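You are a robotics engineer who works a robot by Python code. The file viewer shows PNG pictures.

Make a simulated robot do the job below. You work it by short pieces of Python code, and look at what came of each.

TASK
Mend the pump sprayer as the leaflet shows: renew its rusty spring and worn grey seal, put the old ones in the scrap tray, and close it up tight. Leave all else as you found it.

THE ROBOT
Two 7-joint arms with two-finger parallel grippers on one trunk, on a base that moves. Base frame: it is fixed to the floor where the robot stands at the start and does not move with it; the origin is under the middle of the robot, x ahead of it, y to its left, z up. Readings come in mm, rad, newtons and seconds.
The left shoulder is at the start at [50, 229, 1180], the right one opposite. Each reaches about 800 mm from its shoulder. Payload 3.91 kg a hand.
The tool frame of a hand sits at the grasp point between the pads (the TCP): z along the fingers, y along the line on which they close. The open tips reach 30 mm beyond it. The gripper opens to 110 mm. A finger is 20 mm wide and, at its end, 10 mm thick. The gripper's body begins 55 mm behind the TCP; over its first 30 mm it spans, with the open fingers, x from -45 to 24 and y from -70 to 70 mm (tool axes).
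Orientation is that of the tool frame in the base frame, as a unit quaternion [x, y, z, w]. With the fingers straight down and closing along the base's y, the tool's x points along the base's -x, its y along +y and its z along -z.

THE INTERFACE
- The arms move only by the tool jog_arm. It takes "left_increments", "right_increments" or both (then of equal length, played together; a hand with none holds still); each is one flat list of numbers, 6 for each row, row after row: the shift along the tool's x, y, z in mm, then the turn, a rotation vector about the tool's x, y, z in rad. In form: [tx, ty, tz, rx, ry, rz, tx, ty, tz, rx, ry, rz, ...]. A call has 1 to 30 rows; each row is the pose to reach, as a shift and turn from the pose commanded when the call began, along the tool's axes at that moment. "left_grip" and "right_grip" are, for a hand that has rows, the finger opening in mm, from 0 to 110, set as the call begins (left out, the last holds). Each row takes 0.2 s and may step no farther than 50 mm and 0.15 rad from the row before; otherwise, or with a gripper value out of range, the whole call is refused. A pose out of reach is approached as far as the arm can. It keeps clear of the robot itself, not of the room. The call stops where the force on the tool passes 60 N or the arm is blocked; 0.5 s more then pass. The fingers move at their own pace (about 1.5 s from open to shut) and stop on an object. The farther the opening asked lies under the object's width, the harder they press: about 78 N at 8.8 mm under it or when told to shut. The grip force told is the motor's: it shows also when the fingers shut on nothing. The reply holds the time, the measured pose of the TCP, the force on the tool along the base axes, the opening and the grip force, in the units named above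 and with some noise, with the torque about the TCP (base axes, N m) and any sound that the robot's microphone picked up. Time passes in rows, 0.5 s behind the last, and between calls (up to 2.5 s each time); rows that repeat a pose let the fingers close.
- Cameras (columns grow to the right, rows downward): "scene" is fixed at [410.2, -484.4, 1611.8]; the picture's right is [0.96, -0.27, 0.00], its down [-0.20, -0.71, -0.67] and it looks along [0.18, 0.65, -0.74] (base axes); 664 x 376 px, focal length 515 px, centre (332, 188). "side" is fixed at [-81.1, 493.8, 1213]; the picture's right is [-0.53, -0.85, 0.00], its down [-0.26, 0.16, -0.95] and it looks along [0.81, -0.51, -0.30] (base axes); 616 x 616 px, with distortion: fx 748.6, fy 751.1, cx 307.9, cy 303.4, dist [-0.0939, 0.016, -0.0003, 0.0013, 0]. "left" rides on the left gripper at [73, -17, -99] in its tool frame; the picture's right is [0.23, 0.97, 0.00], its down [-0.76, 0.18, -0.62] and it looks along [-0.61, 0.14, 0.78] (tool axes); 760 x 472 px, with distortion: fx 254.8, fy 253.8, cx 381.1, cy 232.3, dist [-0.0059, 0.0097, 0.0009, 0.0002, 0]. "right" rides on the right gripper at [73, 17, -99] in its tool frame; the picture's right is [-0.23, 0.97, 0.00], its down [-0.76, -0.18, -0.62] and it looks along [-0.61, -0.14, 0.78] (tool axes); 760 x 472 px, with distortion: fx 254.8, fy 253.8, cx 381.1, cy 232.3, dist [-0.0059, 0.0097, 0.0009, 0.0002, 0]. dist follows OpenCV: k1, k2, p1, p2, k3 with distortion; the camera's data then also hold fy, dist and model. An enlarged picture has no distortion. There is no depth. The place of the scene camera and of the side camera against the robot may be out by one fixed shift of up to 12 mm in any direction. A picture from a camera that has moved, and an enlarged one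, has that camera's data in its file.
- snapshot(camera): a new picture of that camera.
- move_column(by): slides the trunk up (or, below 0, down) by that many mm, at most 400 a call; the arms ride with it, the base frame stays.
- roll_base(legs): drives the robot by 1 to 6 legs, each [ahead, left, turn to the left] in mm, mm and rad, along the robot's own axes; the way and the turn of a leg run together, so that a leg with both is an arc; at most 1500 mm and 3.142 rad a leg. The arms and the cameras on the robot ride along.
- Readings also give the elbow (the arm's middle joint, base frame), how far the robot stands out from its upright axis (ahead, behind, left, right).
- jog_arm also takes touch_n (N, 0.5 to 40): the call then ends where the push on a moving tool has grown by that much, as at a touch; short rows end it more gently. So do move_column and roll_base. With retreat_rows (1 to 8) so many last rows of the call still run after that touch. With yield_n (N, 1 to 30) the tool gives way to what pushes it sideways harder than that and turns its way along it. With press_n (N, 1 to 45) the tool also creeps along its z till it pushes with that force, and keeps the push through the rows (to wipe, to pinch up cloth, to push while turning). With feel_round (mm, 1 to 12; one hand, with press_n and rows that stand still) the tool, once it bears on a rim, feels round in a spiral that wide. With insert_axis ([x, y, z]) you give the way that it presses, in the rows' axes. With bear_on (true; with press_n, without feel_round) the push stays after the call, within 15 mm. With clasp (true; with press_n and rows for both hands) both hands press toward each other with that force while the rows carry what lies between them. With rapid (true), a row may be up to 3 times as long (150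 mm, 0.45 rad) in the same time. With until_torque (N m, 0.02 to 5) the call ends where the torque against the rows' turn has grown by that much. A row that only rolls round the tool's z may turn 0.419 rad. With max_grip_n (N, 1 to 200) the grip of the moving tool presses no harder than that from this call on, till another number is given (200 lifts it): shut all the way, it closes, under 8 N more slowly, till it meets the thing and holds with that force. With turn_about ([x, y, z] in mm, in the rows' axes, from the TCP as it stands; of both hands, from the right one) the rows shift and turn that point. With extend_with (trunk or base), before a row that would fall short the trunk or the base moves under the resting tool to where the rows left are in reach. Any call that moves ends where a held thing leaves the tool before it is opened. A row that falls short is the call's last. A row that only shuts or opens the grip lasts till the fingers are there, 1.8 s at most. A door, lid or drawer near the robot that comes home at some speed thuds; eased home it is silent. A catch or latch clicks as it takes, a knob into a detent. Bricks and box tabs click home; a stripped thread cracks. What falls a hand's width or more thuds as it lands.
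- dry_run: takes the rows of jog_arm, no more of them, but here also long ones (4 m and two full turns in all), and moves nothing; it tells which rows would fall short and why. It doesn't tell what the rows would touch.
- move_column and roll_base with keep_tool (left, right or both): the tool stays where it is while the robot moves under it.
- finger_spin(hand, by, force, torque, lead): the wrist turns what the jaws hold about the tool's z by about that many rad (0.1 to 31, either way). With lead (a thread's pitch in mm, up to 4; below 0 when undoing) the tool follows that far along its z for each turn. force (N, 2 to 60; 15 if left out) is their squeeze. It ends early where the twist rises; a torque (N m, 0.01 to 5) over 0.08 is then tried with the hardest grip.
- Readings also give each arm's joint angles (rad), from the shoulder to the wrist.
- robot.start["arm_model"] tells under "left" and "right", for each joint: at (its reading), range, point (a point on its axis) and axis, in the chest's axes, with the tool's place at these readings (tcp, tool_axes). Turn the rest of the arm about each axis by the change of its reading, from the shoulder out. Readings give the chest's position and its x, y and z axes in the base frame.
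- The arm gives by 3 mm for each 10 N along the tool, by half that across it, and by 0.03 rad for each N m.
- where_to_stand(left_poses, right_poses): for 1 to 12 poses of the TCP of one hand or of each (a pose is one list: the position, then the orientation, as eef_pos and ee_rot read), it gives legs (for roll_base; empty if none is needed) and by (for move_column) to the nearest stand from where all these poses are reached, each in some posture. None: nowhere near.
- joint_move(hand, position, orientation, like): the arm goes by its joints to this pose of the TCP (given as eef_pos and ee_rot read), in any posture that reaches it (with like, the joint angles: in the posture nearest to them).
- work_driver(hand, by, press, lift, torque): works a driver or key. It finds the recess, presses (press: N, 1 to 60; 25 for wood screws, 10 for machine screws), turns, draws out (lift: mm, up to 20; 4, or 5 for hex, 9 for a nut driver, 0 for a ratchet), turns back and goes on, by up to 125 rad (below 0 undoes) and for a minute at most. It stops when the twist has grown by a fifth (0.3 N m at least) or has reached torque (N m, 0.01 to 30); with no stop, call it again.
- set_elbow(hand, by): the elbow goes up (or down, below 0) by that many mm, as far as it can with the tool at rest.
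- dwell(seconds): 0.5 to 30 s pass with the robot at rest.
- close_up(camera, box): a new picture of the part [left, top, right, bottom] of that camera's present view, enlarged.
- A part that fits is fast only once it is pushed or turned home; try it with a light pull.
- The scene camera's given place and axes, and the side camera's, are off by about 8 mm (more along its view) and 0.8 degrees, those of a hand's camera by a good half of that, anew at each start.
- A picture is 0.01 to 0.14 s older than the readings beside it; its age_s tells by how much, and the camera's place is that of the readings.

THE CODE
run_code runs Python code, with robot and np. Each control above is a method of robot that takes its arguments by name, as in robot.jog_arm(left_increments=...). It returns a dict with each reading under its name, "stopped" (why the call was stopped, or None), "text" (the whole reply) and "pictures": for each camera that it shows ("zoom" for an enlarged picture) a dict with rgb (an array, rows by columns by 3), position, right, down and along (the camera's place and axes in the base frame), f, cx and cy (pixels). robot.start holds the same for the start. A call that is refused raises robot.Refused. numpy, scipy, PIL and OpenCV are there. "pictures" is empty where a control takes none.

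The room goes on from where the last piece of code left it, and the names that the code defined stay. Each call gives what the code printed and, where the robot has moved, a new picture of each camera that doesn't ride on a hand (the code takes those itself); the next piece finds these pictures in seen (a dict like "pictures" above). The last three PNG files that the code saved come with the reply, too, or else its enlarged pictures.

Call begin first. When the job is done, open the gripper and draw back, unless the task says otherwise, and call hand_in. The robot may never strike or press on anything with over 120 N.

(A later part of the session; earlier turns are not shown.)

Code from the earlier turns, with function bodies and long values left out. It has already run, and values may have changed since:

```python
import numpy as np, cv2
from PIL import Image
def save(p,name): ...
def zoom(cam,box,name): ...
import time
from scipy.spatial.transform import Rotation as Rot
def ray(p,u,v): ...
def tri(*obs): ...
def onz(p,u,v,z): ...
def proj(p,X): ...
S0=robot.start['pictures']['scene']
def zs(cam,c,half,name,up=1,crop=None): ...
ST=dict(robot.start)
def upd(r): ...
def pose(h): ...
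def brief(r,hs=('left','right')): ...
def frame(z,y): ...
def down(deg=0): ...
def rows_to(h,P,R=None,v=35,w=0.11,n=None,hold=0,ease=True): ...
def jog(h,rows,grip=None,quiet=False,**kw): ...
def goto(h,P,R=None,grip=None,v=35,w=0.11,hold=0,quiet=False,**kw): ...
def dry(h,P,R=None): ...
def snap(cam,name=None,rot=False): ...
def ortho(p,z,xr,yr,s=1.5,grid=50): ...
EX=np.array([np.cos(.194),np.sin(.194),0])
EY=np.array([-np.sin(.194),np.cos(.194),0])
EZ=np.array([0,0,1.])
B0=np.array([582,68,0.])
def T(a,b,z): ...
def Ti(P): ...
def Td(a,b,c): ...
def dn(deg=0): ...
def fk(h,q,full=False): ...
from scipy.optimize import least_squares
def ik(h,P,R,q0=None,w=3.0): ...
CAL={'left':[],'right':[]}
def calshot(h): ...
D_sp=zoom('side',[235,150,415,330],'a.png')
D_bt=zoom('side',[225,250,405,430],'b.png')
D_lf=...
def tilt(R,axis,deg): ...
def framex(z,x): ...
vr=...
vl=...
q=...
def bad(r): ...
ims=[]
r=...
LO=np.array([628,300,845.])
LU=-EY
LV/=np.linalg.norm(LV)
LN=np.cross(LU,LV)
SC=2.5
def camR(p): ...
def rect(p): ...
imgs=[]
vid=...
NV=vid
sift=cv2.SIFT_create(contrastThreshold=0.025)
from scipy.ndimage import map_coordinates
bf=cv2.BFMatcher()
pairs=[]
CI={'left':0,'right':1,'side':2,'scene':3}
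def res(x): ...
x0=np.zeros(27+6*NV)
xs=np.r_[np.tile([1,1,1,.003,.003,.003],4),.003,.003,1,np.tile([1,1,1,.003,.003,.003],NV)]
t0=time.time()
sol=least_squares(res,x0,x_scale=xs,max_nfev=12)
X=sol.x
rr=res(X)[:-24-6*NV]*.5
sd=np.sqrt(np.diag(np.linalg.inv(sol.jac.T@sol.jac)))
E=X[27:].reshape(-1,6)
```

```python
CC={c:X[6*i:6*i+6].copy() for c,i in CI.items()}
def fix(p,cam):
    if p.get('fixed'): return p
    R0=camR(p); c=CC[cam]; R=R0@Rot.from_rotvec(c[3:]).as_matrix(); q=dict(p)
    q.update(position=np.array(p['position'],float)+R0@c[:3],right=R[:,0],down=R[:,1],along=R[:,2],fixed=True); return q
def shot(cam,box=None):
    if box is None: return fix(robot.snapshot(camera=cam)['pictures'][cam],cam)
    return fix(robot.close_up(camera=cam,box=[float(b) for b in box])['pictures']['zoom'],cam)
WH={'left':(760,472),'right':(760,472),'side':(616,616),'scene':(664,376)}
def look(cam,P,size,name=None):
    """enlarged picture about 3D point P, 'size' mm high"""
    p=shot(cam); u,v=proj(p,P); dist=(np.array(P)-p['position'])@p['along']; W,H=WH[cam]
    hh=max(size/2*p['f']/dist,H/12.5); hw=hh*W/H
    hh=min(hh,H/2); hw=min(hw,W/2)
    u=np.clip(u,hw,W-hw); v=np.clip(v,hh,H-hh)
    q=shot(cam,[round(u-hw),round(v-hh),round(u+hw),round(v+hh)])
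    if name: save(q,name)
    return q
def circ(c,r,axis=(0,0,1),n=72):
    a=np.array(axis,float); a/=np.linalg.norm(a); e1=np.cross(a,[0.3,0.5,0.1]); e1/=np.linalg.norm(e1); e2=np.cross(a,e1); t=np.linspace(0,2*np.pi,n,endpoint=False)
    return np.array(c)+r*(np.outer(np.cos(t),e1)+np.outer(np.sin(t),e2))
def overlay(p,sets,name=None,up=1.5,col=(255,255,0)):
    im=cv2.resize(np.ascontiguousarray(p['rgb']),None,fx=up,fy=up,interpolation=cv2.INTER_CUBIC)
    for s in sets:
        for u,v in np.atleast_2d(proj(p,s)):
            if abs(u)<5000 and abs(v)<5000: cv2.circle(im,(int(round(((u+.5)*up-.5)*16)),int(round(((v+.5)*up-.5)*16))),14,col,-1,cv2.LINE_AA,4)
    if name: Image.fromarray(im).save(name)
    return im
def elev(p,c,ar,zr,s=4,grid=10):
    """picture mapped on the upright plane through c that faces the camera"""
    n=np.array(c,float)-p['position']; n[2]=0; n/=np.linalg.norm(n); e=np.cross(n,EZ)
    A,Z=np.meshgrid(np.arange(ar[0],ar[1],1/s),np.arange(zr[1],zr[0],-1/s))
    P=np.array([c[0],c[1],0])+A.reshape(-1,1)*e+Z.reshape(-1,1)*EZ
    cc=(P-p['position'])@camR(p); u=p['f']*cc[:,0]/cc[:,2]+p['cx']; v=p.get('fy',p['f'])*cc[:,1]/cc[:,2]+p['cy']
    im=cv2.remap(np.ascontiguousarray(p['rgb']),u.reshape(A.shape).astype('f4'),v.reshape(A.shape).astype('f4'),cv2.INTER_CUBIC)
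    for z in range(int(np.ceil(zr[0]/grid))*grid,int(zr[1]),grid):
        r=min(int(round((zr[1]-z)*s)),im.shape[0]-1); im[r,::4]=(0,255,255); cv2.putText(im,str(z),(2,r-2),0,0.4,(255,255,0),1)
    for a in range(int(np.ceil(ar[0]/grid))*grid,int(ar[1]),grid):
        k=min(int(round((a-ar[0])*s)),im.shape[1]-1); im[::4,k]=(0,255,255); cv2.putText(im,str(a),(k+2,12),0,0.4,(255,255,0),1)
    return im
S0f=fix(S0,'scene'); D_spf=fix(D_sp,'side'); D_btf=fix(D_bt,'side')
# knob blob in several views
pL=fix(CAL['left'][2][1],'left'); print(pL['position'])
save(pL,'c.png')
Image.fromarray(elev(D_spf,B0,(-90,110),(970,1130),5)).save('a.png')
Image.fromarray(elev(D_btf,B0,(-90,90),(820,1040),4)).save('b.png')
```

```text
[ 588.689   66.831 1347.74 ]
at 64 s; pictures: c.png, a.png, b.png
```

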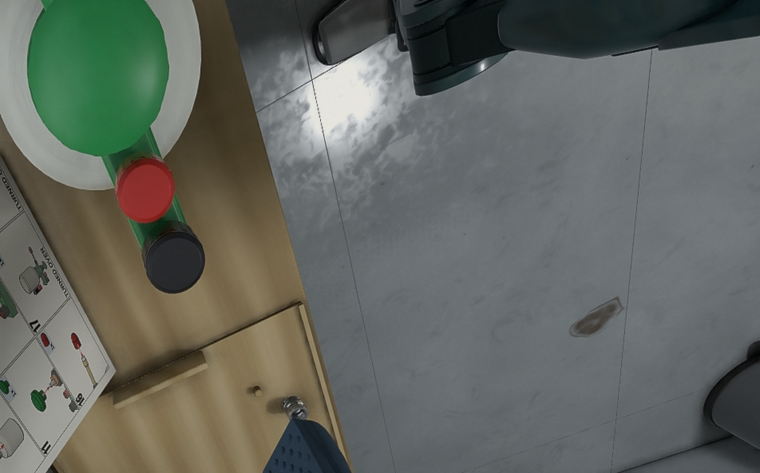

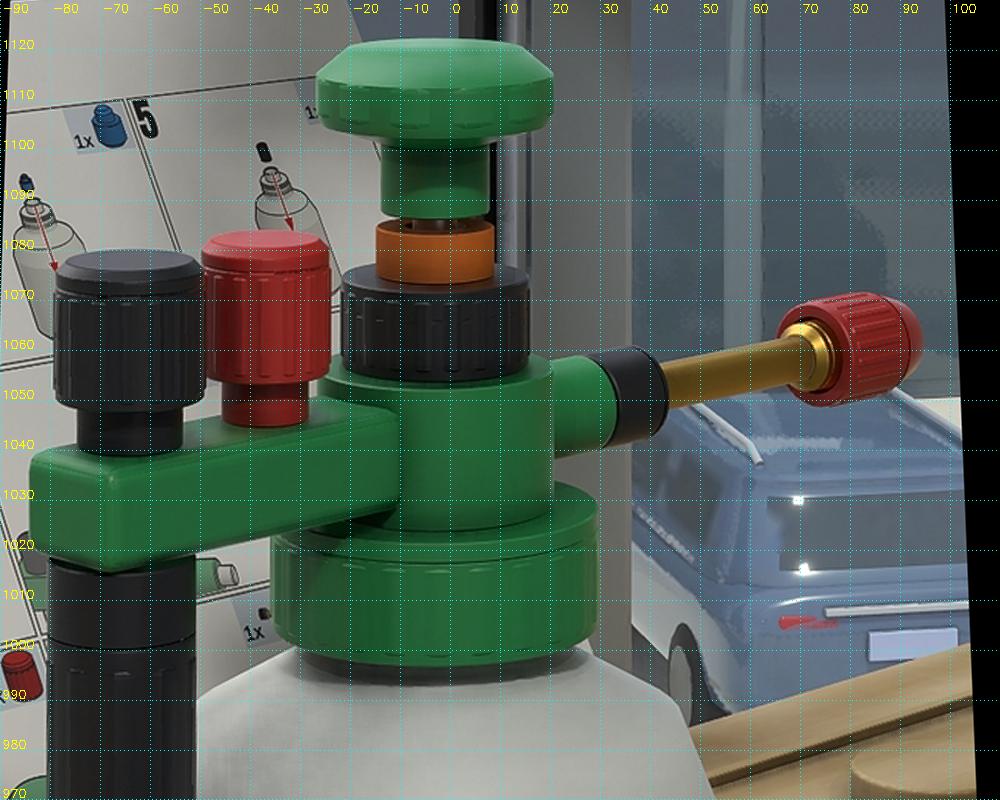

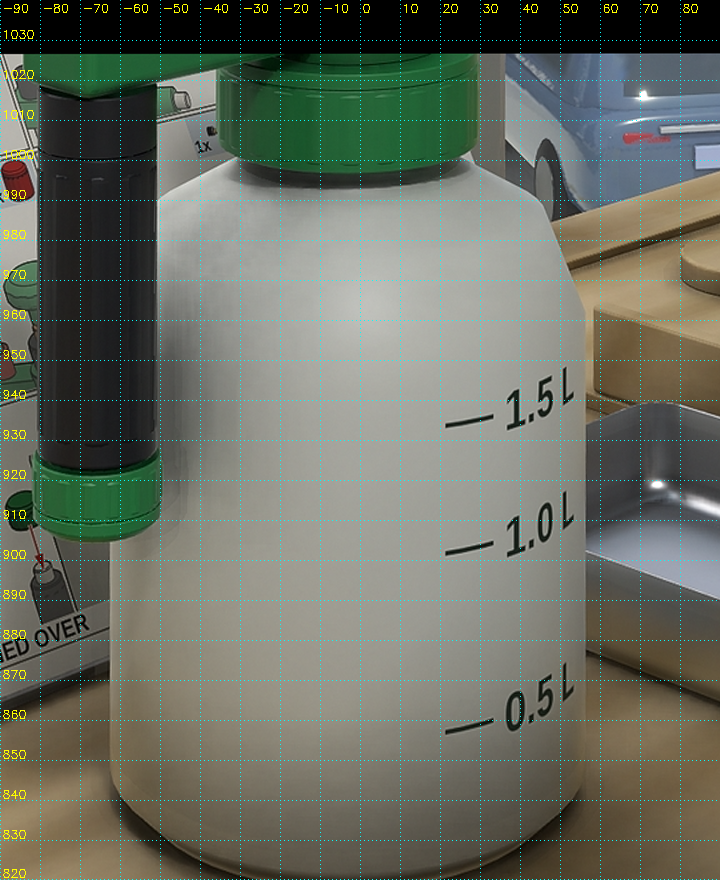

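```python
pT=fix(CAL['left'][2][0],'left')
Image.fromarray(ortho(pT,1112,(540,630),(20,180),6,10)).save('a.png')
for P,R in [(T(-20,260,1200),dn(170)),(T(-20,330,1130),dn(80)),(T(-10,400,1050),dn(0))]:
    r=goto('left',P,R,hold=2)
    if bad(r): break
SEAL=np.array([480,612,855.]); SPR=np.array([455,390,860.])
print(Ti(SEAL),Ti(SPR))
pa=look('left',SEAL,110,'b.png'); pb=look('left',SPR,80,'c.png')
```

```text
left [ 512.3  320.  1199.9] z [ 0.004 -0.002 -1.   ] y [ 0.02  -1.     0.002] F [0.0, 0.2, 0.4] T [0.02, 0.02, -0.03] gap 110.3 0.1
  t 67.7 stopped: None | extra: ['left_mean force: [-0.21, 0.38, -0.07]', 'right_mean force: [0.1, 0.24, 0.34]', "left joints allow a turn about the tool's z of: [3.665, -2.618]"]
left [ 500.2  388.6 1129.4] z [-0.001 -0.004 -1.   ] y [-1.    -0.011  0.001] F [0.0, 1.1, -0.6] T [0.0, -0.02, -0.01] gap 110.3 0.1
  t 71.2 stopped: None | extra: ['left_mean force: [0.2, 0.36, -0.4]', 'right_mean force: [0.13, -0.25, 0.21]', "left joints allow a turn about the tool's z of: [1.92, -4.014]", 'the left wrist leant on something, up to 12 N']
left [ 494.1  457.4 1052.2] z [ 0.002  0.002 -1.   ] y [-0.195  0.981  0.002] F [-0.9, -0.1, 0.4] T [0.02, 0.0, -0.01] gap 110.3 0.1
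  t 74.3 stopped: None | extra: ['left_mean force: [0.19, 0.19, -0.28]', 'right_mean force: [-0.38, 0.29, 0.64]', "left joints allow a turn about the tool's z of: [0.349, -5.585]"]
[  4.789 553.459 855.   ] [-62.541 340.443 860.   ]
at 74 s; pictures: scene, side, a.png, b.png, c.png
```

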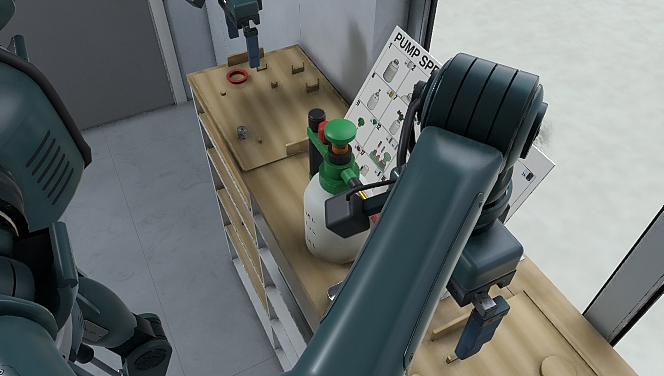

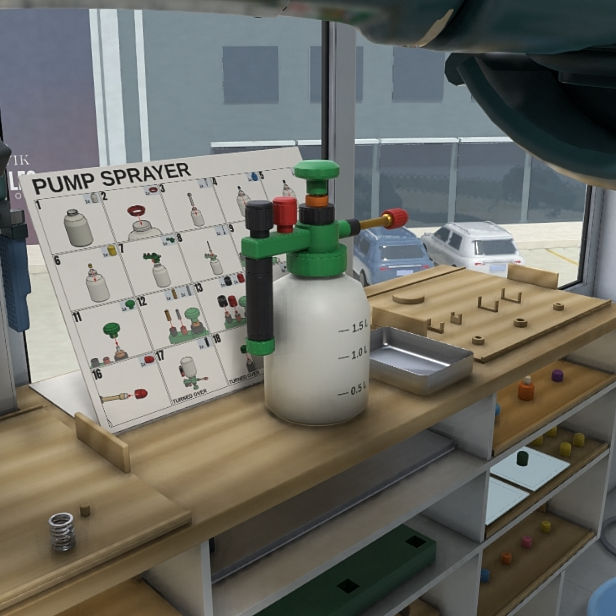

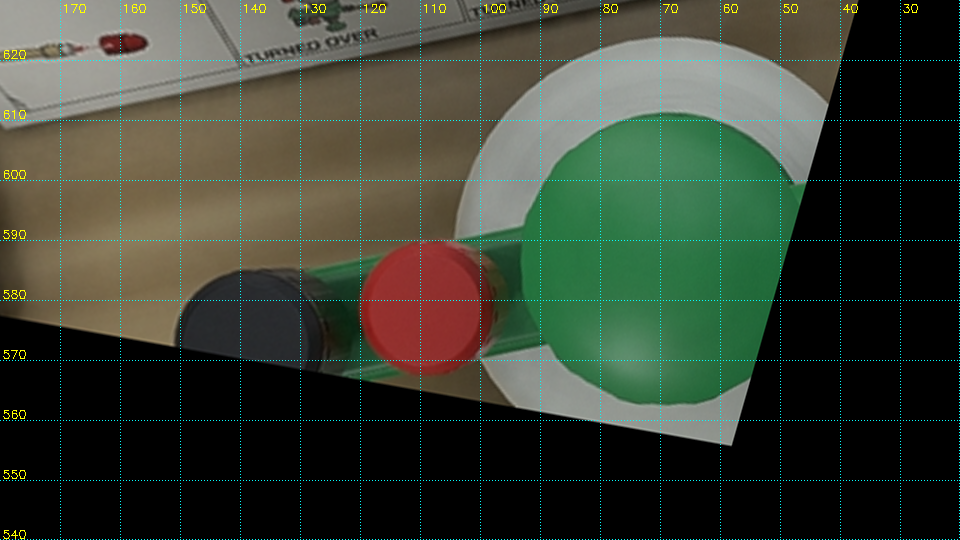

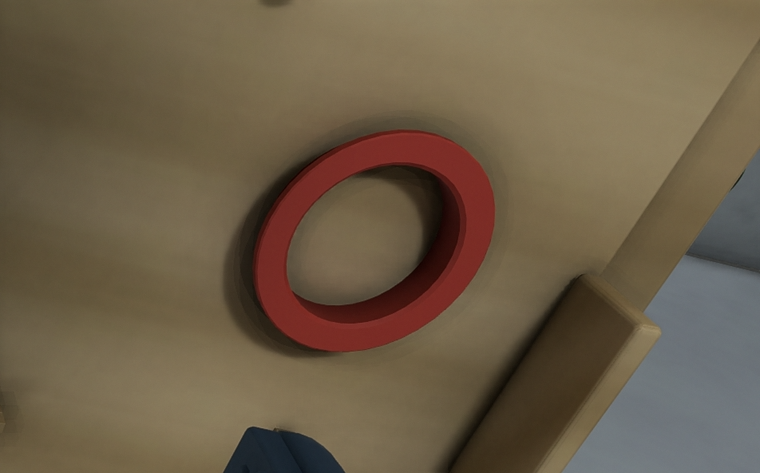

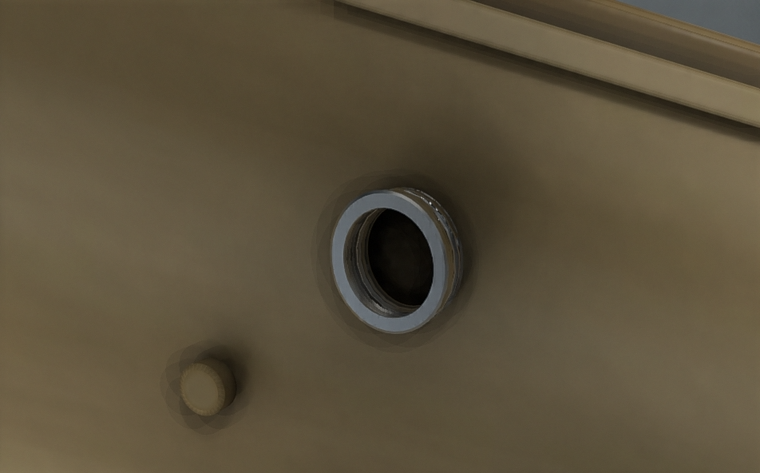

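```python
B0=np.array([586.9,68.9,0.])
print(ST['left_joint angles'],ST['left_elbow'])
for P,R in [(T(-60,-220,1230),dn(-90)),(T(-30,-110,1220),dn(-180)),(T(0,0,1200),dn(-270))]:
    r=goto('right',P,R,grip=75,hold=1)
    if bad(r): break
print(ST['right_joint angles'],ST['right_elbow'])
pr=look('right',T(0,0,1085),150)
overlay(pr,[circ(T(0,0,1111),24.2),circ(T(0,0,1029),32.7),circ(T(0,0,1057),23.7)],'a.png')
```

```text
[1.627, 1.08, -1.702, 1.597, -1.55, 1.485, -2.625] [203.9, 530.7, 1264.2]
right [ 570.6 -157.3 1230.9] z [-0.005 -0.006 -1.   ] y [ 0.981  0.196 -0.006] F [-0.3, 0.7, 0.1] T [-0.02, -0.01, 0.01] gap 74.7 0.1
  t 77.7 stopped: None | extra: ["right joints allow a turn about the tool's z of: [4.014, -2.269]"]
right [ 577.8  -45.4 1220.1] z [-0.     0.002 -1.   ] y [ 0.193 -0.981 -0.002] F [0.5, 0.0, 0.3] T [0.01, 0.03, -0.01] gap 74.7 0.2
  t 81.2 stopped: None | extra: ["right joints allow a turn about the tool's z of: [2.269, -4.014]"]
right [ 588.2   68.7 1198.5] z [ 0. -0. -1.] y [-0.981 -0.193  0.   ] F [-0.8, -0.5, 0.1] T [0.0, -0.01, -0.02] gap 74.7 0.1
  t 84.6 stopped: None | extra: ["right joints allow a turn about the tool's z of: [0.698, -5.585]"]
[2.218, 0.141, -2.169, 1.316, -0.81, 1.353, 2.457] [433.7, -186.5, 1440.5]
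at 85 s; pictures: scene, side, a.png
```

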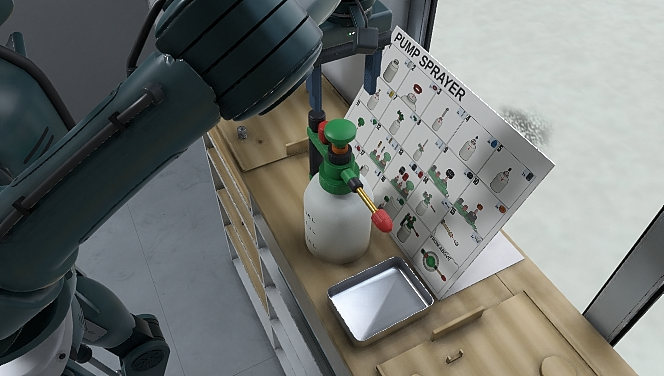

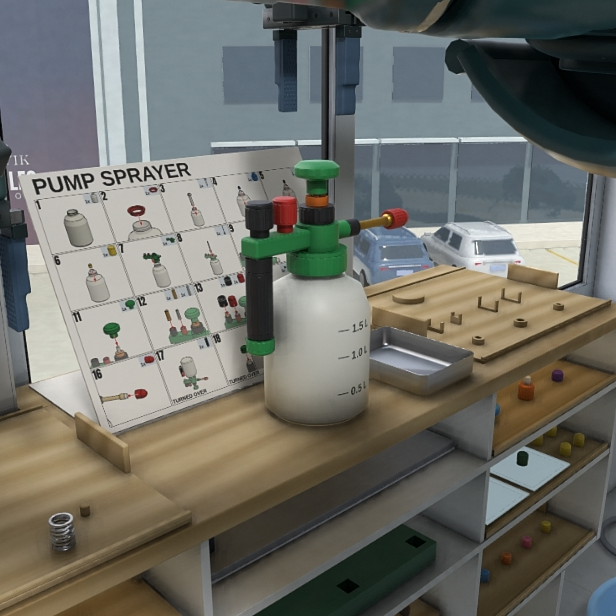

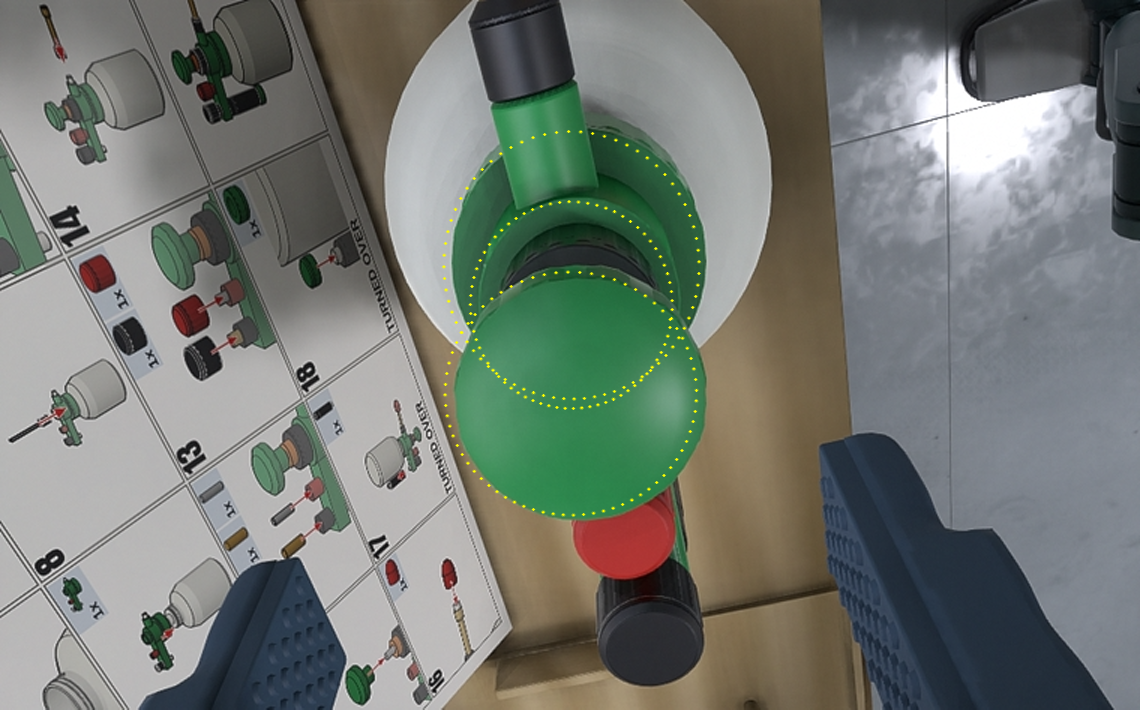

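```python
ps=[shot('right') for i in range(6)]
for p in ps: print(p['position'],p['along'],p['right'], proj(p,T(0,0,1111)))
def tile(p,P,size,sets,n=380):
    u,v=proj(p,P); d=(np.array(P)-p['position'])@p['along']; s=size*p['f']/d; up=n/s
    M=np.array([[up,0,n/2-u*up],[0,up,n/2-v*up]])
    im=cv2.warpAffine(np.ascontiguousarray(p['rgb']),M,(n,n),flags=cv2.INTER_CUBIC)
    for S in sets:
        for a,b in np.atleast_2d(proj(p,S)):
            x,y=M@[a,b,1]
            if abs(x)<5000 and abs(y)<5000: cv2.circle(im,(int(x*16),int(y*16)),12,(255,255,0),-1,cv2.LINE_AA,4)
    return im
def mosaic(ims,cols,name):
    while len(ims)%cols: ims=ims+[np.zeros_like(ims[0])]
    Image.fromarray(np.vstack([np.hstack(ims[i:i+cols]) for i in range(0,len(ims),cols)])).save(name)
sets=[circ(T(0,0,1111),24.2,n=40),circ(T(0,0,1029),32.7,n=40)]
ims=[]
for h in('left','right'):
    for ps in CAL[h]:
        for p in ps:
            p=fix(p,h); u,v=proj(p,T(0,0,1100))
            if 60<u<700 and 50<v<430: ims.append(tile(p,T(0,0,1085),95,sets)); break
ims.append(tile(D_spf,T(0,0,1075),115,sets)); ims.append(tile(look('scene',T(0,0,1080),120),T(0,0,1080),105,sets))
mosaic(ims,4,'a.png')
```

```text
[ 583.54    -7.796 1296.642] [ 0.02   0.629 -0.777] [-0.999  0.035  0.003] [379.574 157.101]
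[ 583.54    -7.796 1296.642] [ 0.02   0.629 -0.777] [-0.999  0.035  0.003] [379.574 157.101]
[ 583.54    -7.796 1296.642] [ 0.02   0.629 -0.777] [-0.999  0.035  0.003] [379.574 157.101]
[ 583.54    -7.796 1296.642] [ 0.02   0.629 -0.777] [-0.999  0.035  0.003] [379.574 157.101]
[ 583.54    -7.796 1296.642] [ 0.02   0.629 -0.777] [-0.999  0.035  0.003] [379.574 157.101]
[ 583.54    -7.796 1296.642] [ 0.02   0.629 -0.777] [-0.999  0.035  0.003] [379.574 157.101]
at 85 s; pictures: a.png
```

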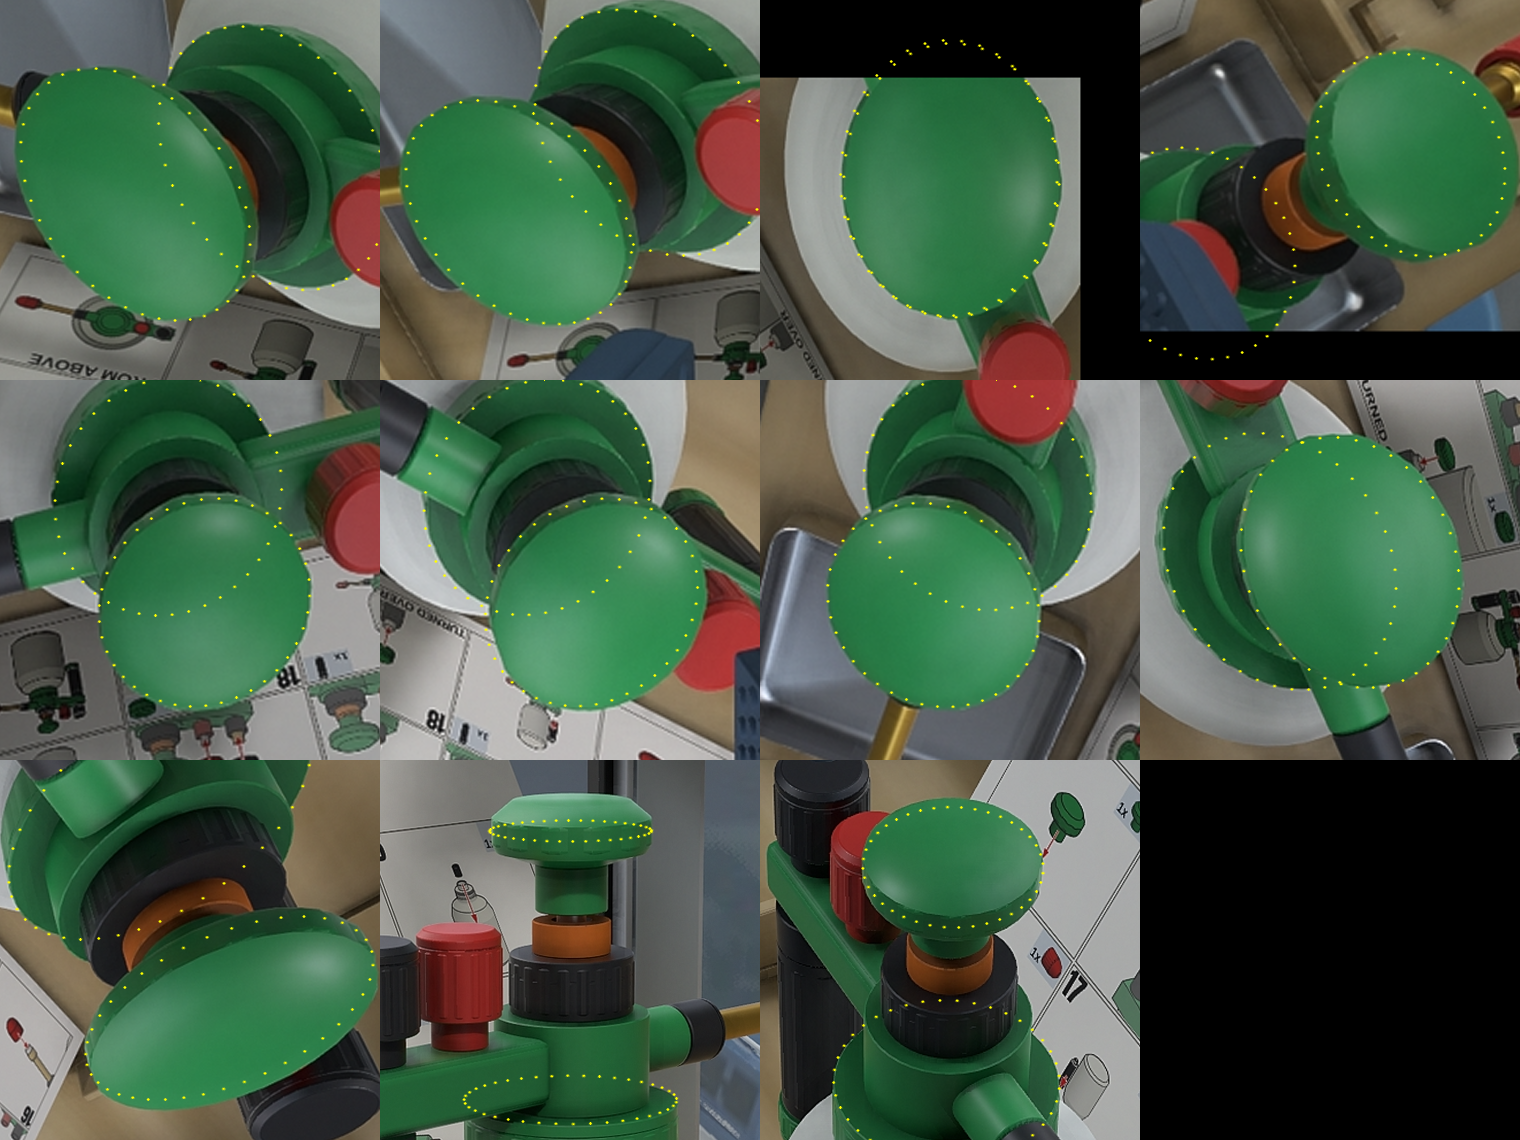

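```python
def settle(n=1,t=0.5):
    Ps={'left':[],'right':[]}; Qs={'left':[],'right':[]}
    for i in range(n):
        r=upd(robot.dwell(seconds=t))
        for h in Ps: Ps[h].append(r[h+'_eef_pos']); Qs[h].append(r[h+'_ee_rot'])
    for h in Ps:
        ST[h+'_eef_pos']=np.mean(Ps[h],0); ST[h+'_ee_rot']=Rot.from_quat(Qs[h]).mean().as_quat()
    return Ps,Qs,r
Ps,Qs,r=settle(6); print(np.array(Ps['right']),np.array(Qs['right']))
pr=look('right',T(0,0,1085),150)
overlay(pr,[circ(T(0,0,1111),24.2),circ(T(0,0,1029),32.7),circ(T(0,0,1057),23.7)],'a.png')
def fine(h,P,R,tol=0.35,it=3,n=3):
    for i in range(it+1):
        settle(n); p,Rc=pose(h); e=np.array(P)-p; a=(Rc.inv()*R).magnitude()
        if (np.linalg.norm(e)<tol and a<0.003) or i==it: break
        jog(h,rows_to(h,P,R,n=2,hold=1),quiet=True)
    print('fine',h,'err',Td(1,0,0)@e,EY@e,e[2],'ang',round(a,4),'its',i)
r=goto('right',T(0,0,1085),dn(-270),v=15,touch_n=6)
fine('right',T(0,0,1085),dn(-270))
look('side',T(0,0,1085),150,'b.png');
```

```text
[[ 588.1   68.2 1198.4]
 [ 586.9   68.1 1198.7]
 [ 586.9   68.1 1198.7]
 [ 586.9   68.1 1198.7]
 [ 586.9   68.1 1198.7]
 [ 586.9   68.1 1198.7]] [[ 0.773 -0.634  0.    -0.001]
 [ 0.773 -0.634  0.    -0.001]
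 [ 0.773 -0.634  0.    -0.001]
 [ 0.773 -0.634  0.    -0.001]
 [ 0.773 -0.634  0.    -0.001]
 [ 0.773 -0.634  0.    -0.001]]
right [ 587.9   68.9 1085. ] z [-0.003 -0.    -1.   ] y [-0.982 -0.189  0.003] F [-0.4, -0.6, -0.7] T [0.02, 0.01, 0.03] gap 74.7 0.1
  t 92.7 stopped: None | extra: ["right joints allow a turn about the tool's z of: [0.698, -5.585]"]
fine right err 0.13668117266749216 0.1769696500483766 -0.20000000000004547 ang 0.0029 its 2
at 99 s; pictures: scene, side, a.png, b.png
```

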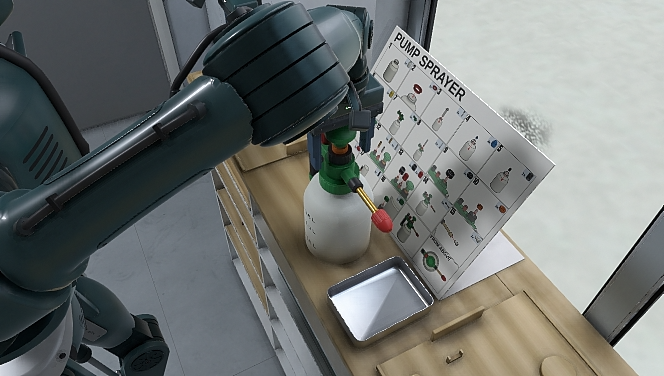

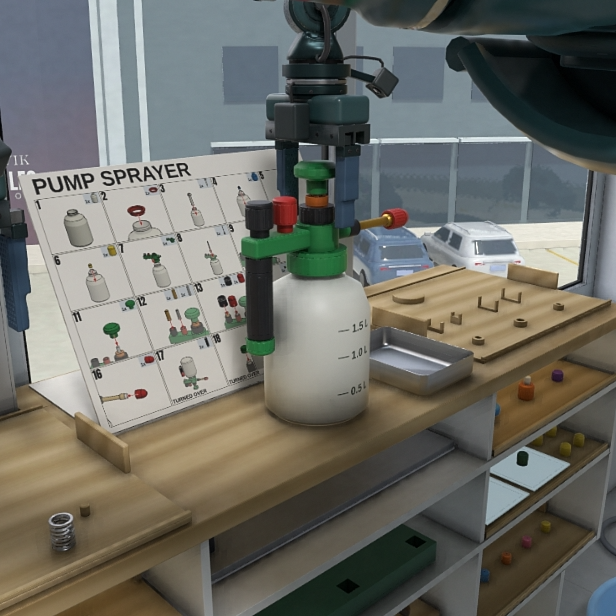

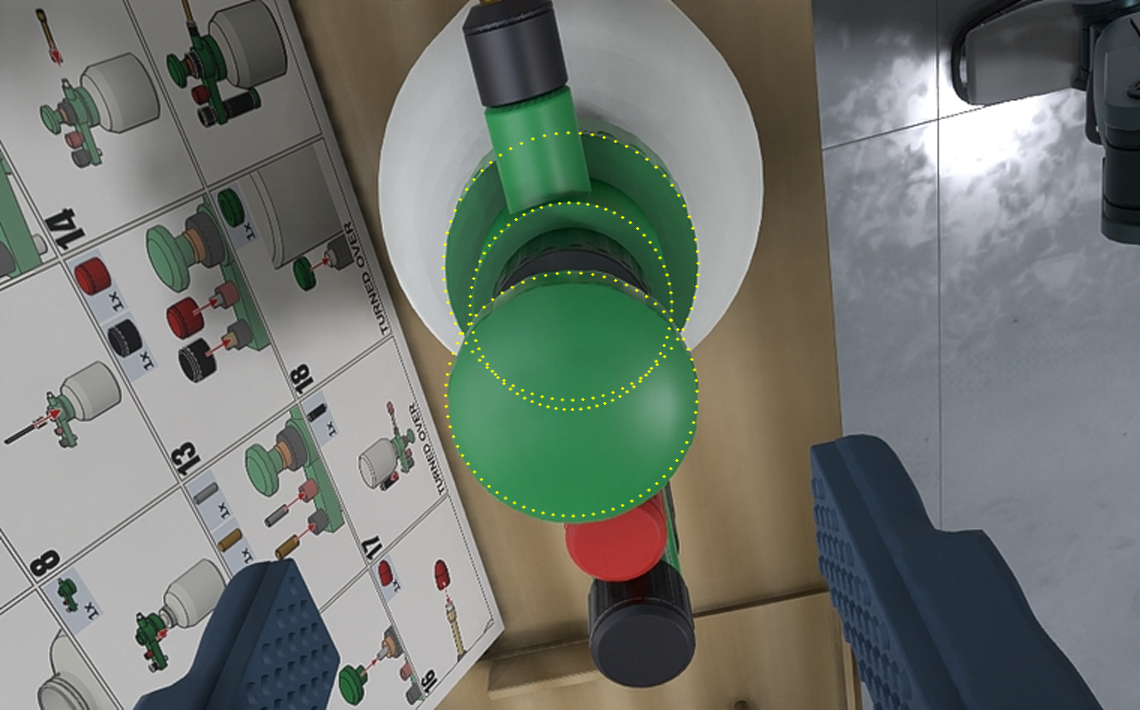

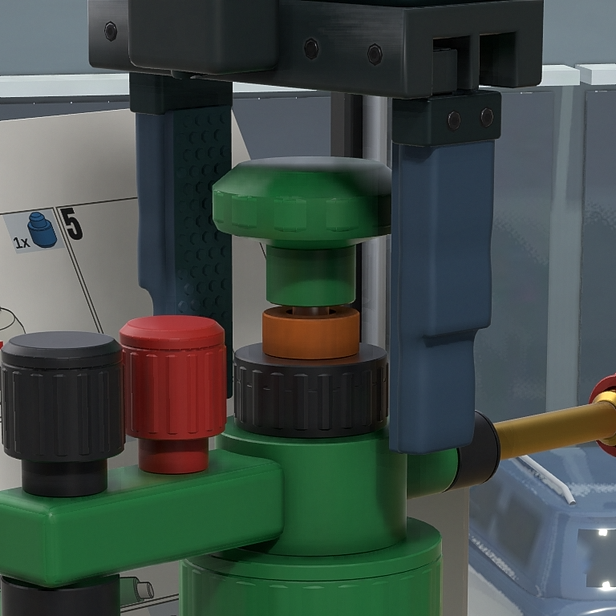

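```python
def settle(t=1.0):
    robot.dwell(seconds=0.6); return upd(robot.dwell(seconds=max(t-0.5,0.5)))
def fine(h,P,R,tol=0.3,it=3):
    for i in range(it+1):
        settle(); p,Rc=pose(h); e=np.array(P)-p; a=(Rc.inv()*R).magnitude()
        if (np.linalg.norm(e)<tol and a<0.003) or i==it: break
        jog(h,rows_to(h,P,R,n=2,hold=1),quiet=True)
    print('fine',h,'err',np.round([EX@e,EY@e,e[2]],2),'ang',round(a,4),'its',i)
def stat(h,t=1.0):
    r=settle(t); p,R=pose(h); M=R.as_matrix(); F=np.array(r.get(h+'_mean force',r[h+'_force']))
    yaw=np.degrees(np.arctan2(-M[:,1]@EX,M[:,1]@EY))
    print(h,'T',np.round(Ti(p),1),'z',np.round([M[:,2]@EX,M[:,2]@EY,M[2,2]],3),'yaw',round(yaw,1),'F',np.round([F@EX,F@EY,F[2]],2),'Tq',r[h+'_wrist_torque'],'gap',r[h+'_finger_gap'],r[h+'_gripper_force']); return r
def grip(h,g,n=3,**kw): return jog(h,np.zeros((n,6)),grip=g,**kw)
r=goto('right',T(0,0,1071),dn(-270),v=4,touch_n=4,grip=56)
fine('right',T(0,0,1071),dn(-270))
r=stat('right'); print(r['text'])
grip('right',0,max_grip_n=70); stat('right')
look('side',T(0,0,1075),150,'b.png');
```

```text
right [ 586.1   67.  1071.2] z [ 0.003  0.    -1.   ] y [-0.983 -0.186 -0.003] F [-0.7, 0.9, 0.1] T [-0.05, 0.01, 0.03] gap 56.2 0.1
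  t 99.9 stopped: None | extra: ["right joints allow a turn about the tool's z of: [0.524, -5.585]"]
fine right err [ 1.12 -0.53 -0.2 ] ang 0.0095 its 3
right T [  -1.1    0.5 1071.2] z [-0.005  0.003 -1.   ] yaw 89.6 F [ 0.3  -0.27  0.49] Tq [-0.01, -0.03, 0.0] gap 56.2 0.0
t: 107.7
left_eef_pos: [494.1, 457.5, 1052.4]
left_ee_rot: [-0.099, 0.995, 0.001, 0.001]
left_force: [0.0, 0.7, -0.9]
left_mean force: [-0.49, 0.12, -0.2]
left_wrist_torque: [-0.03, 0.01, -0.01]
left_finger_gap: 110.3
left_gripper_force: 0.0
left_joint angles: [1.623, 1.079, -1.716, 1.595, -1.553, 1.47, -2.623]
left_elbow: [204.0, 528.0, 1269.4]
right_eef_pos: [585.7, 69.2, 1071.2]
right_ee_rot: [0.77, -0.638, -0.003, 0.001]
right_force: [-0.6, 0.3, 0.6]
right_mean force: [0.35, -0.21, 0.49]
right_wrist_torque: [-0.01, -0.03, 0.0]
right_finger_gap: 56.2
right_gripper_force: 0.0
right_joint angles: [2.039, 0.106, -2.292, 1.405, -0.913, 1.08, 2.527]
right_elbow: [461.4, -171.6, 1394.7]
trunk travel left (down, up): [-483.0, 20.0]
robot x, y, heading: [86.3, 11.7, 0.194]
stands out: [557.0, 295.0, 556.0, 316.0]
chest position: [88.2, 7.3, 1265.2]
chest axes: [[0.9814, 0.1919, 0.0], [-0.1919, 0.9814, 0.0], [0.0, 0.0, 1.0]]
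right [ 585.2   69.2 1071.2] z [-0.006  0.002 -1.   ] y [-0.982 -0.189  0.005] F [-0.1, -0.6, 0.0] T [-0.01, -0.03, 0.05] gap 47.0 64.0
  t 108.9 stopped: None | extra: ['left_mean force: [-0.09, -0.04, 0.18]', 'right_mean force: [-0.52, -0.15, -0.05]', "right joints allow a turn about the tool's z of: [0.698, -5.585]"]
right T [  -1.5    0.6 1071.2] z [-0.005  0.003 -1.   ] yaw 89.8 F [-0.77  0.14 -0.04] Tq [-0.01, -0.05, 0.04] gap 47.0 64.1
at 110 s; pictures: scene, side, b.png
```

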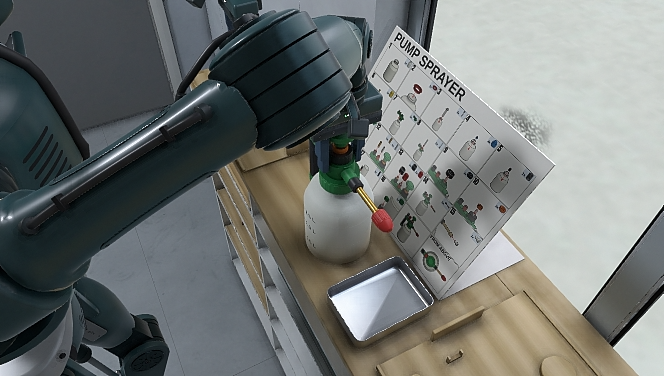

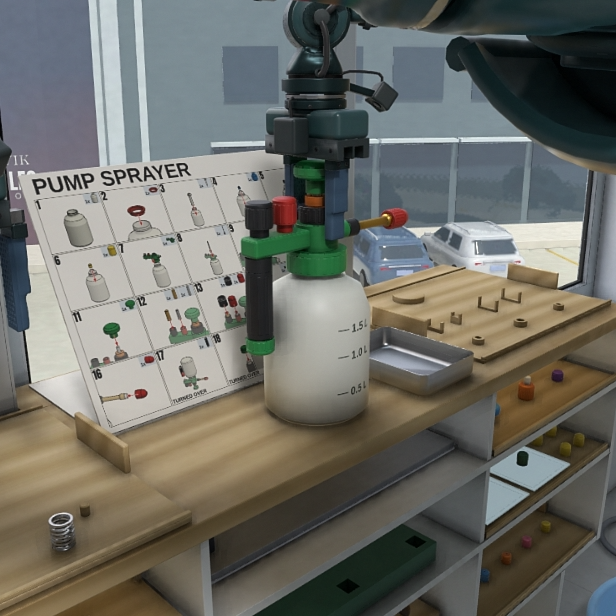

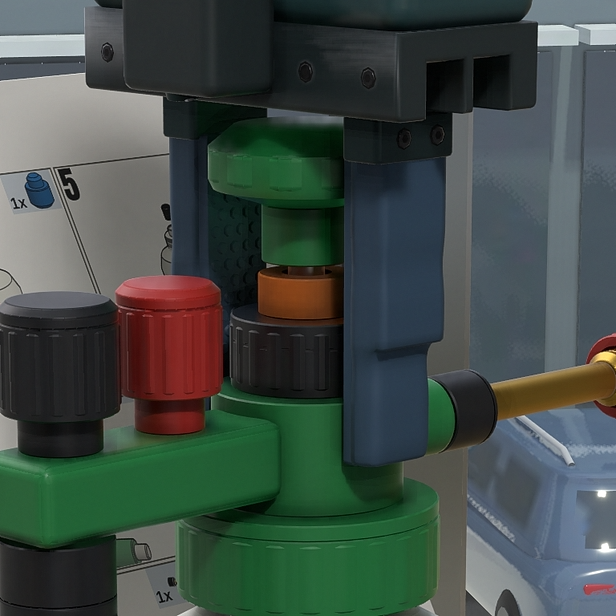

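```python
def unwrap(p,c,a0=-100,a1=100,z0=860,z1=960,r=59.6,s=4):
    # angle about the bottle, 0 = toward the side camera, + = anticlockwise from above
    base=np.arctan2(*(p['position'][:2]-B0[:2])[::-1])
    A,Z=np.meshgrid(np.radians(np.arange(a0,a1,1/s))+base,np.arange(z1,z0,-1/s))
    P=np.stack([c[0]+r*np.cos(A),c[1]+r*np.sin(A),Z],-1).reshape(-1,3)
    cc=(P-p['position'])@camR(p); u=p['f']*cc[:,0]/cc[:,2]+p['cx']; v=p.get('fy',p['f'])*cc[:,1]/cc[:,2]+p['cy']
    return cv2.remap(np.ascontiguousarray(p['rgb']),u.reshape(A.shape).astype('f4'),v.reshape(A.shape).astype('f4'),cv2.INTER_CUBIC)
U0=unwrap(D_btf,B0); TPL=cv2.cvtColor(U0,cv2.COLOR_RGB2GRAY)[:, 4*120:4*160]
def bottle_yaw(name=None):
    p=shot('side',[225,250,405,430]); U=cv2.cvtColor(unwrap(p,B0,z0=850,z1=970),cv2.COLOR_RGB2GRAY)
    hp=lambda g:(g.astype('f4')-cv2.GaussianBlur(g.astype('f4'),(0,0),8))
    m=cv2.matchTemplate(hp(U),hp(TPL),cv2.TM_CCOEFF_NORMED); _,mx,_,loc=cv2.minMaxLoc(m)
    if name: save(p,name)
    print('bottle yaw',loc[0]/4-120,'dz',10-loc[1]/4,'score',round(mx,2)); return p
bottle_yaw()
def spin(h,ang,step=0.06,pre=4,post=1,lead=0,**kw):
    n=int(np.ceil(abs(ang)/step)); a=np.r_[np.zeros(pre),np.arange(1,n+1)/n*ang,np.full(post,ang)]
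    rows=np.zeros((len(a),6)); rows[:,5]=a; rows[:,2]=a*lead/(2*np.pi)
    return jog(h,rows,**kw)
r=spin('right',-0.25,step=0.025,pre=8,post=2,press_n=30,until_torque=2.0,max_grip_n=200)
print(r['text'])
stat('right'); bottle_yaw('a.png');
```

```text
bottle yaw -0.25 dz 0.25 score 0.97
right [ 587.1   71.4 1071.3] z [-0.004  0.005 -1.   ] y [-0.913 -0.408  0.002] F [-0.5, 1.4, 31.1] T [-0.14, 0.36, -0.48] gap 47.0 64.0
  t 114.2 stopped: None | extra: ['left_mean force: [-0.01, -0.04, -0.14]', 'right_mean force: [-1.03, 1.46, 30.54]', "right joints allow a turn about the tool's z of: [0.873, -5.411]"]
t: 114.2
left_eef_pos: [492.4, 457.8, 1051.8]
left_ee_rot: [-0.098, 0.995, 0.001, 0.004]
left_force: [0.6, 0.2, 0.0]
left_mean force: [-0.01, -0.04, -0.14]
left_wrist_torque: [-0.01, 0.02, 0.02]
left_finger_gap: 110.3
left_gripper_force: 0.1
left_joint angles: [1.623, 1.08, -1.716, 1.595, -1.553, 1.47, -2.623]
left_elbow: [203.5, 532.2, 1270.4]
right_eef_pos: [587.1, 71.4, 1071.3]
right_ee_rot: [0.839, -0.544, -0.003, -0.001]
right_force: [-0.5, 1.4, 31.1]
right_mean force: [-1.03, 1.46, 30.54]
right_wrist_torque: [-0.14, 0.36, -0.48]
right_finger_gap: 47.0
right_gripper_force: 64.0
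right_joint angles: [2.009, 0.117, -2.255, 1.389, -0.953, 1.103, 2.307]
right_elbow: [465.0, -173.2, 1382.9]
right joints allow a turn about the tool's z of: [0.873, -5.411]
trunk travel left (down, up): [-483.0, 20.0]
robot x, y, heading: [86.2, 11.8, 0.194]
stands out: [561.0, 295.0, 556.0, 319.0]
chest position: [86.6, 7.5, 1265.3]
chest axes: [[0.9814, 0.1919, 0.0026], [-0.1919, 0.9814, -0.0004], [-0.0026, -0.0002, 1.0]]
right T [   0.7    2.4 1071.3] z [-0.003  0.006 -1.   ] yaw 103.2 F [-0.65  1.09 30.25] Tq [-0.14, 0.32, -0.39] gap 47.0 64.4
bottle yaw 8.5 dz 1.0 score 0.37
at 115 s; pictures: scene, side, a.png
```

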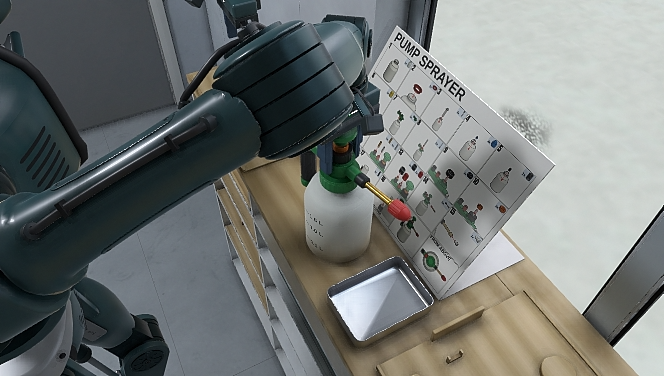

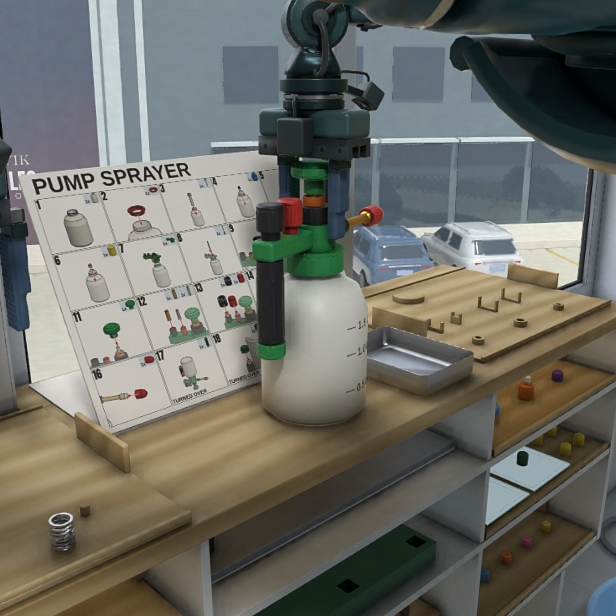

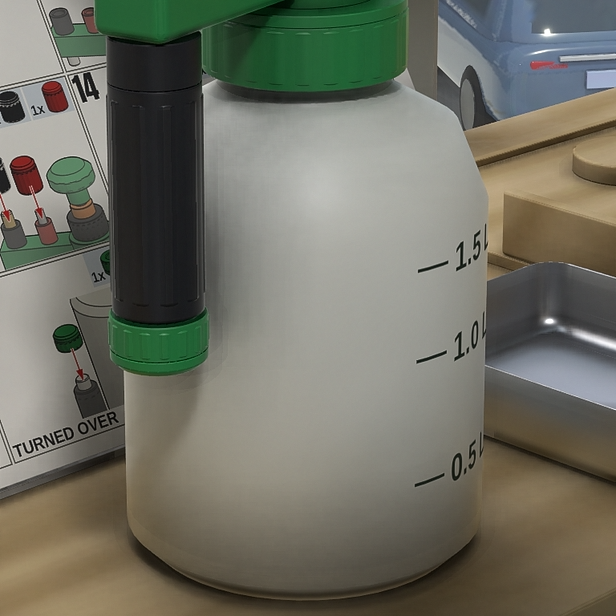

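```python
def rel(h,d,rv=(0,0,0),n=4,hold=1,**kw):
    """shift d and turn rv, both in base axes"""
    R=pose(h)[1]; s=np.r_[np.arange(1,n+1)/n,np.ones(hold)]
    return jog(h,np.c_[np.outer(s,R.inv().apply(d)),np.outer(s,R.inv().apply(rv))],**kw)
rel('right',[0,0,8.5],quiet=True); stat('right')
r=spin('right',0.245,step=0.03,pre=0,post=1,quiet=True); stat('right')
p,_=pose('right'); d=T(0,0,0)-p; d[2]=0; rel('right',d,quiet=True); stat('right')
bottle_yaw('a.png')
AD=Td(np.cos(np.radians(-25)),np.sin(np.radians(-25)),0); RH=framex(AD,EZ)
q=None
path=[(T(-100,330,1080),dn(60)),(T(-150,260,1060),framex(AD*0.7-EZ*0.7,EZ)*Rot.from_euler('z',0.7)),(T(0,0,980)-AD*170,RH),(T(0,0,898)-AD*130,RH),(T(0,0,898)-AD*53,RH)]
for P,R in path:
    q,e=ik('left',P,R,q); print(q,e,Ti(fk('left',q,True)[2][3]))
```

```text
right T [   0.6    2.4 1071.3] z [-0.002  0.004 -1.   ] yaw 103.7 F [-0.32  1.24 13.56] Tq [0.01, 0.12, -0.22] gap 47.0 64.1
right T [  -0.3    2.6 1072.3] z [-0.003  0.003 -1.   ] yaw 90.3 F [ 0.21  0.77 14.06] Tq [0.06, 0.11, 0.24] gap 47.0 64.5
right T [  -0.3    1.1 1070.8] z [-0.003  0.01  -1.   ] yaw 89.9 F [ 0.22  4.31 13.42] Tq [0.0, 0.13, -0.03] gap 47.0 64.6
bottle yaw -1.75 dz 0.5 score 0.86
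[ 1.698  1.171 -1.696  2.026 -1.53   1.543 -1.243] 0.1 [-312.545  542.549 1277.495]
[ 1.426  1.49  -1.773  2.483 -2.392  0.75   0.149] 33.7 [-407.097  572.146 1251.882]
[-0.558  0.071 -0.453  2.138 -2.832  0.037 -0.488] 0.2 [-599.194  277.912  989.872]
[-0.364  0.081 -0.497  1.764 -2.813 -0.18  -0.427] 0.0 [-544.284  280.409  966.625]
[-0.151 -0.036 -0.487  1.566 -2.811 -0.132 -0.43 ] 0.0 [-479.705  244.072  953.85 ]
at 123 s; pictures: scene, side, a.png
```

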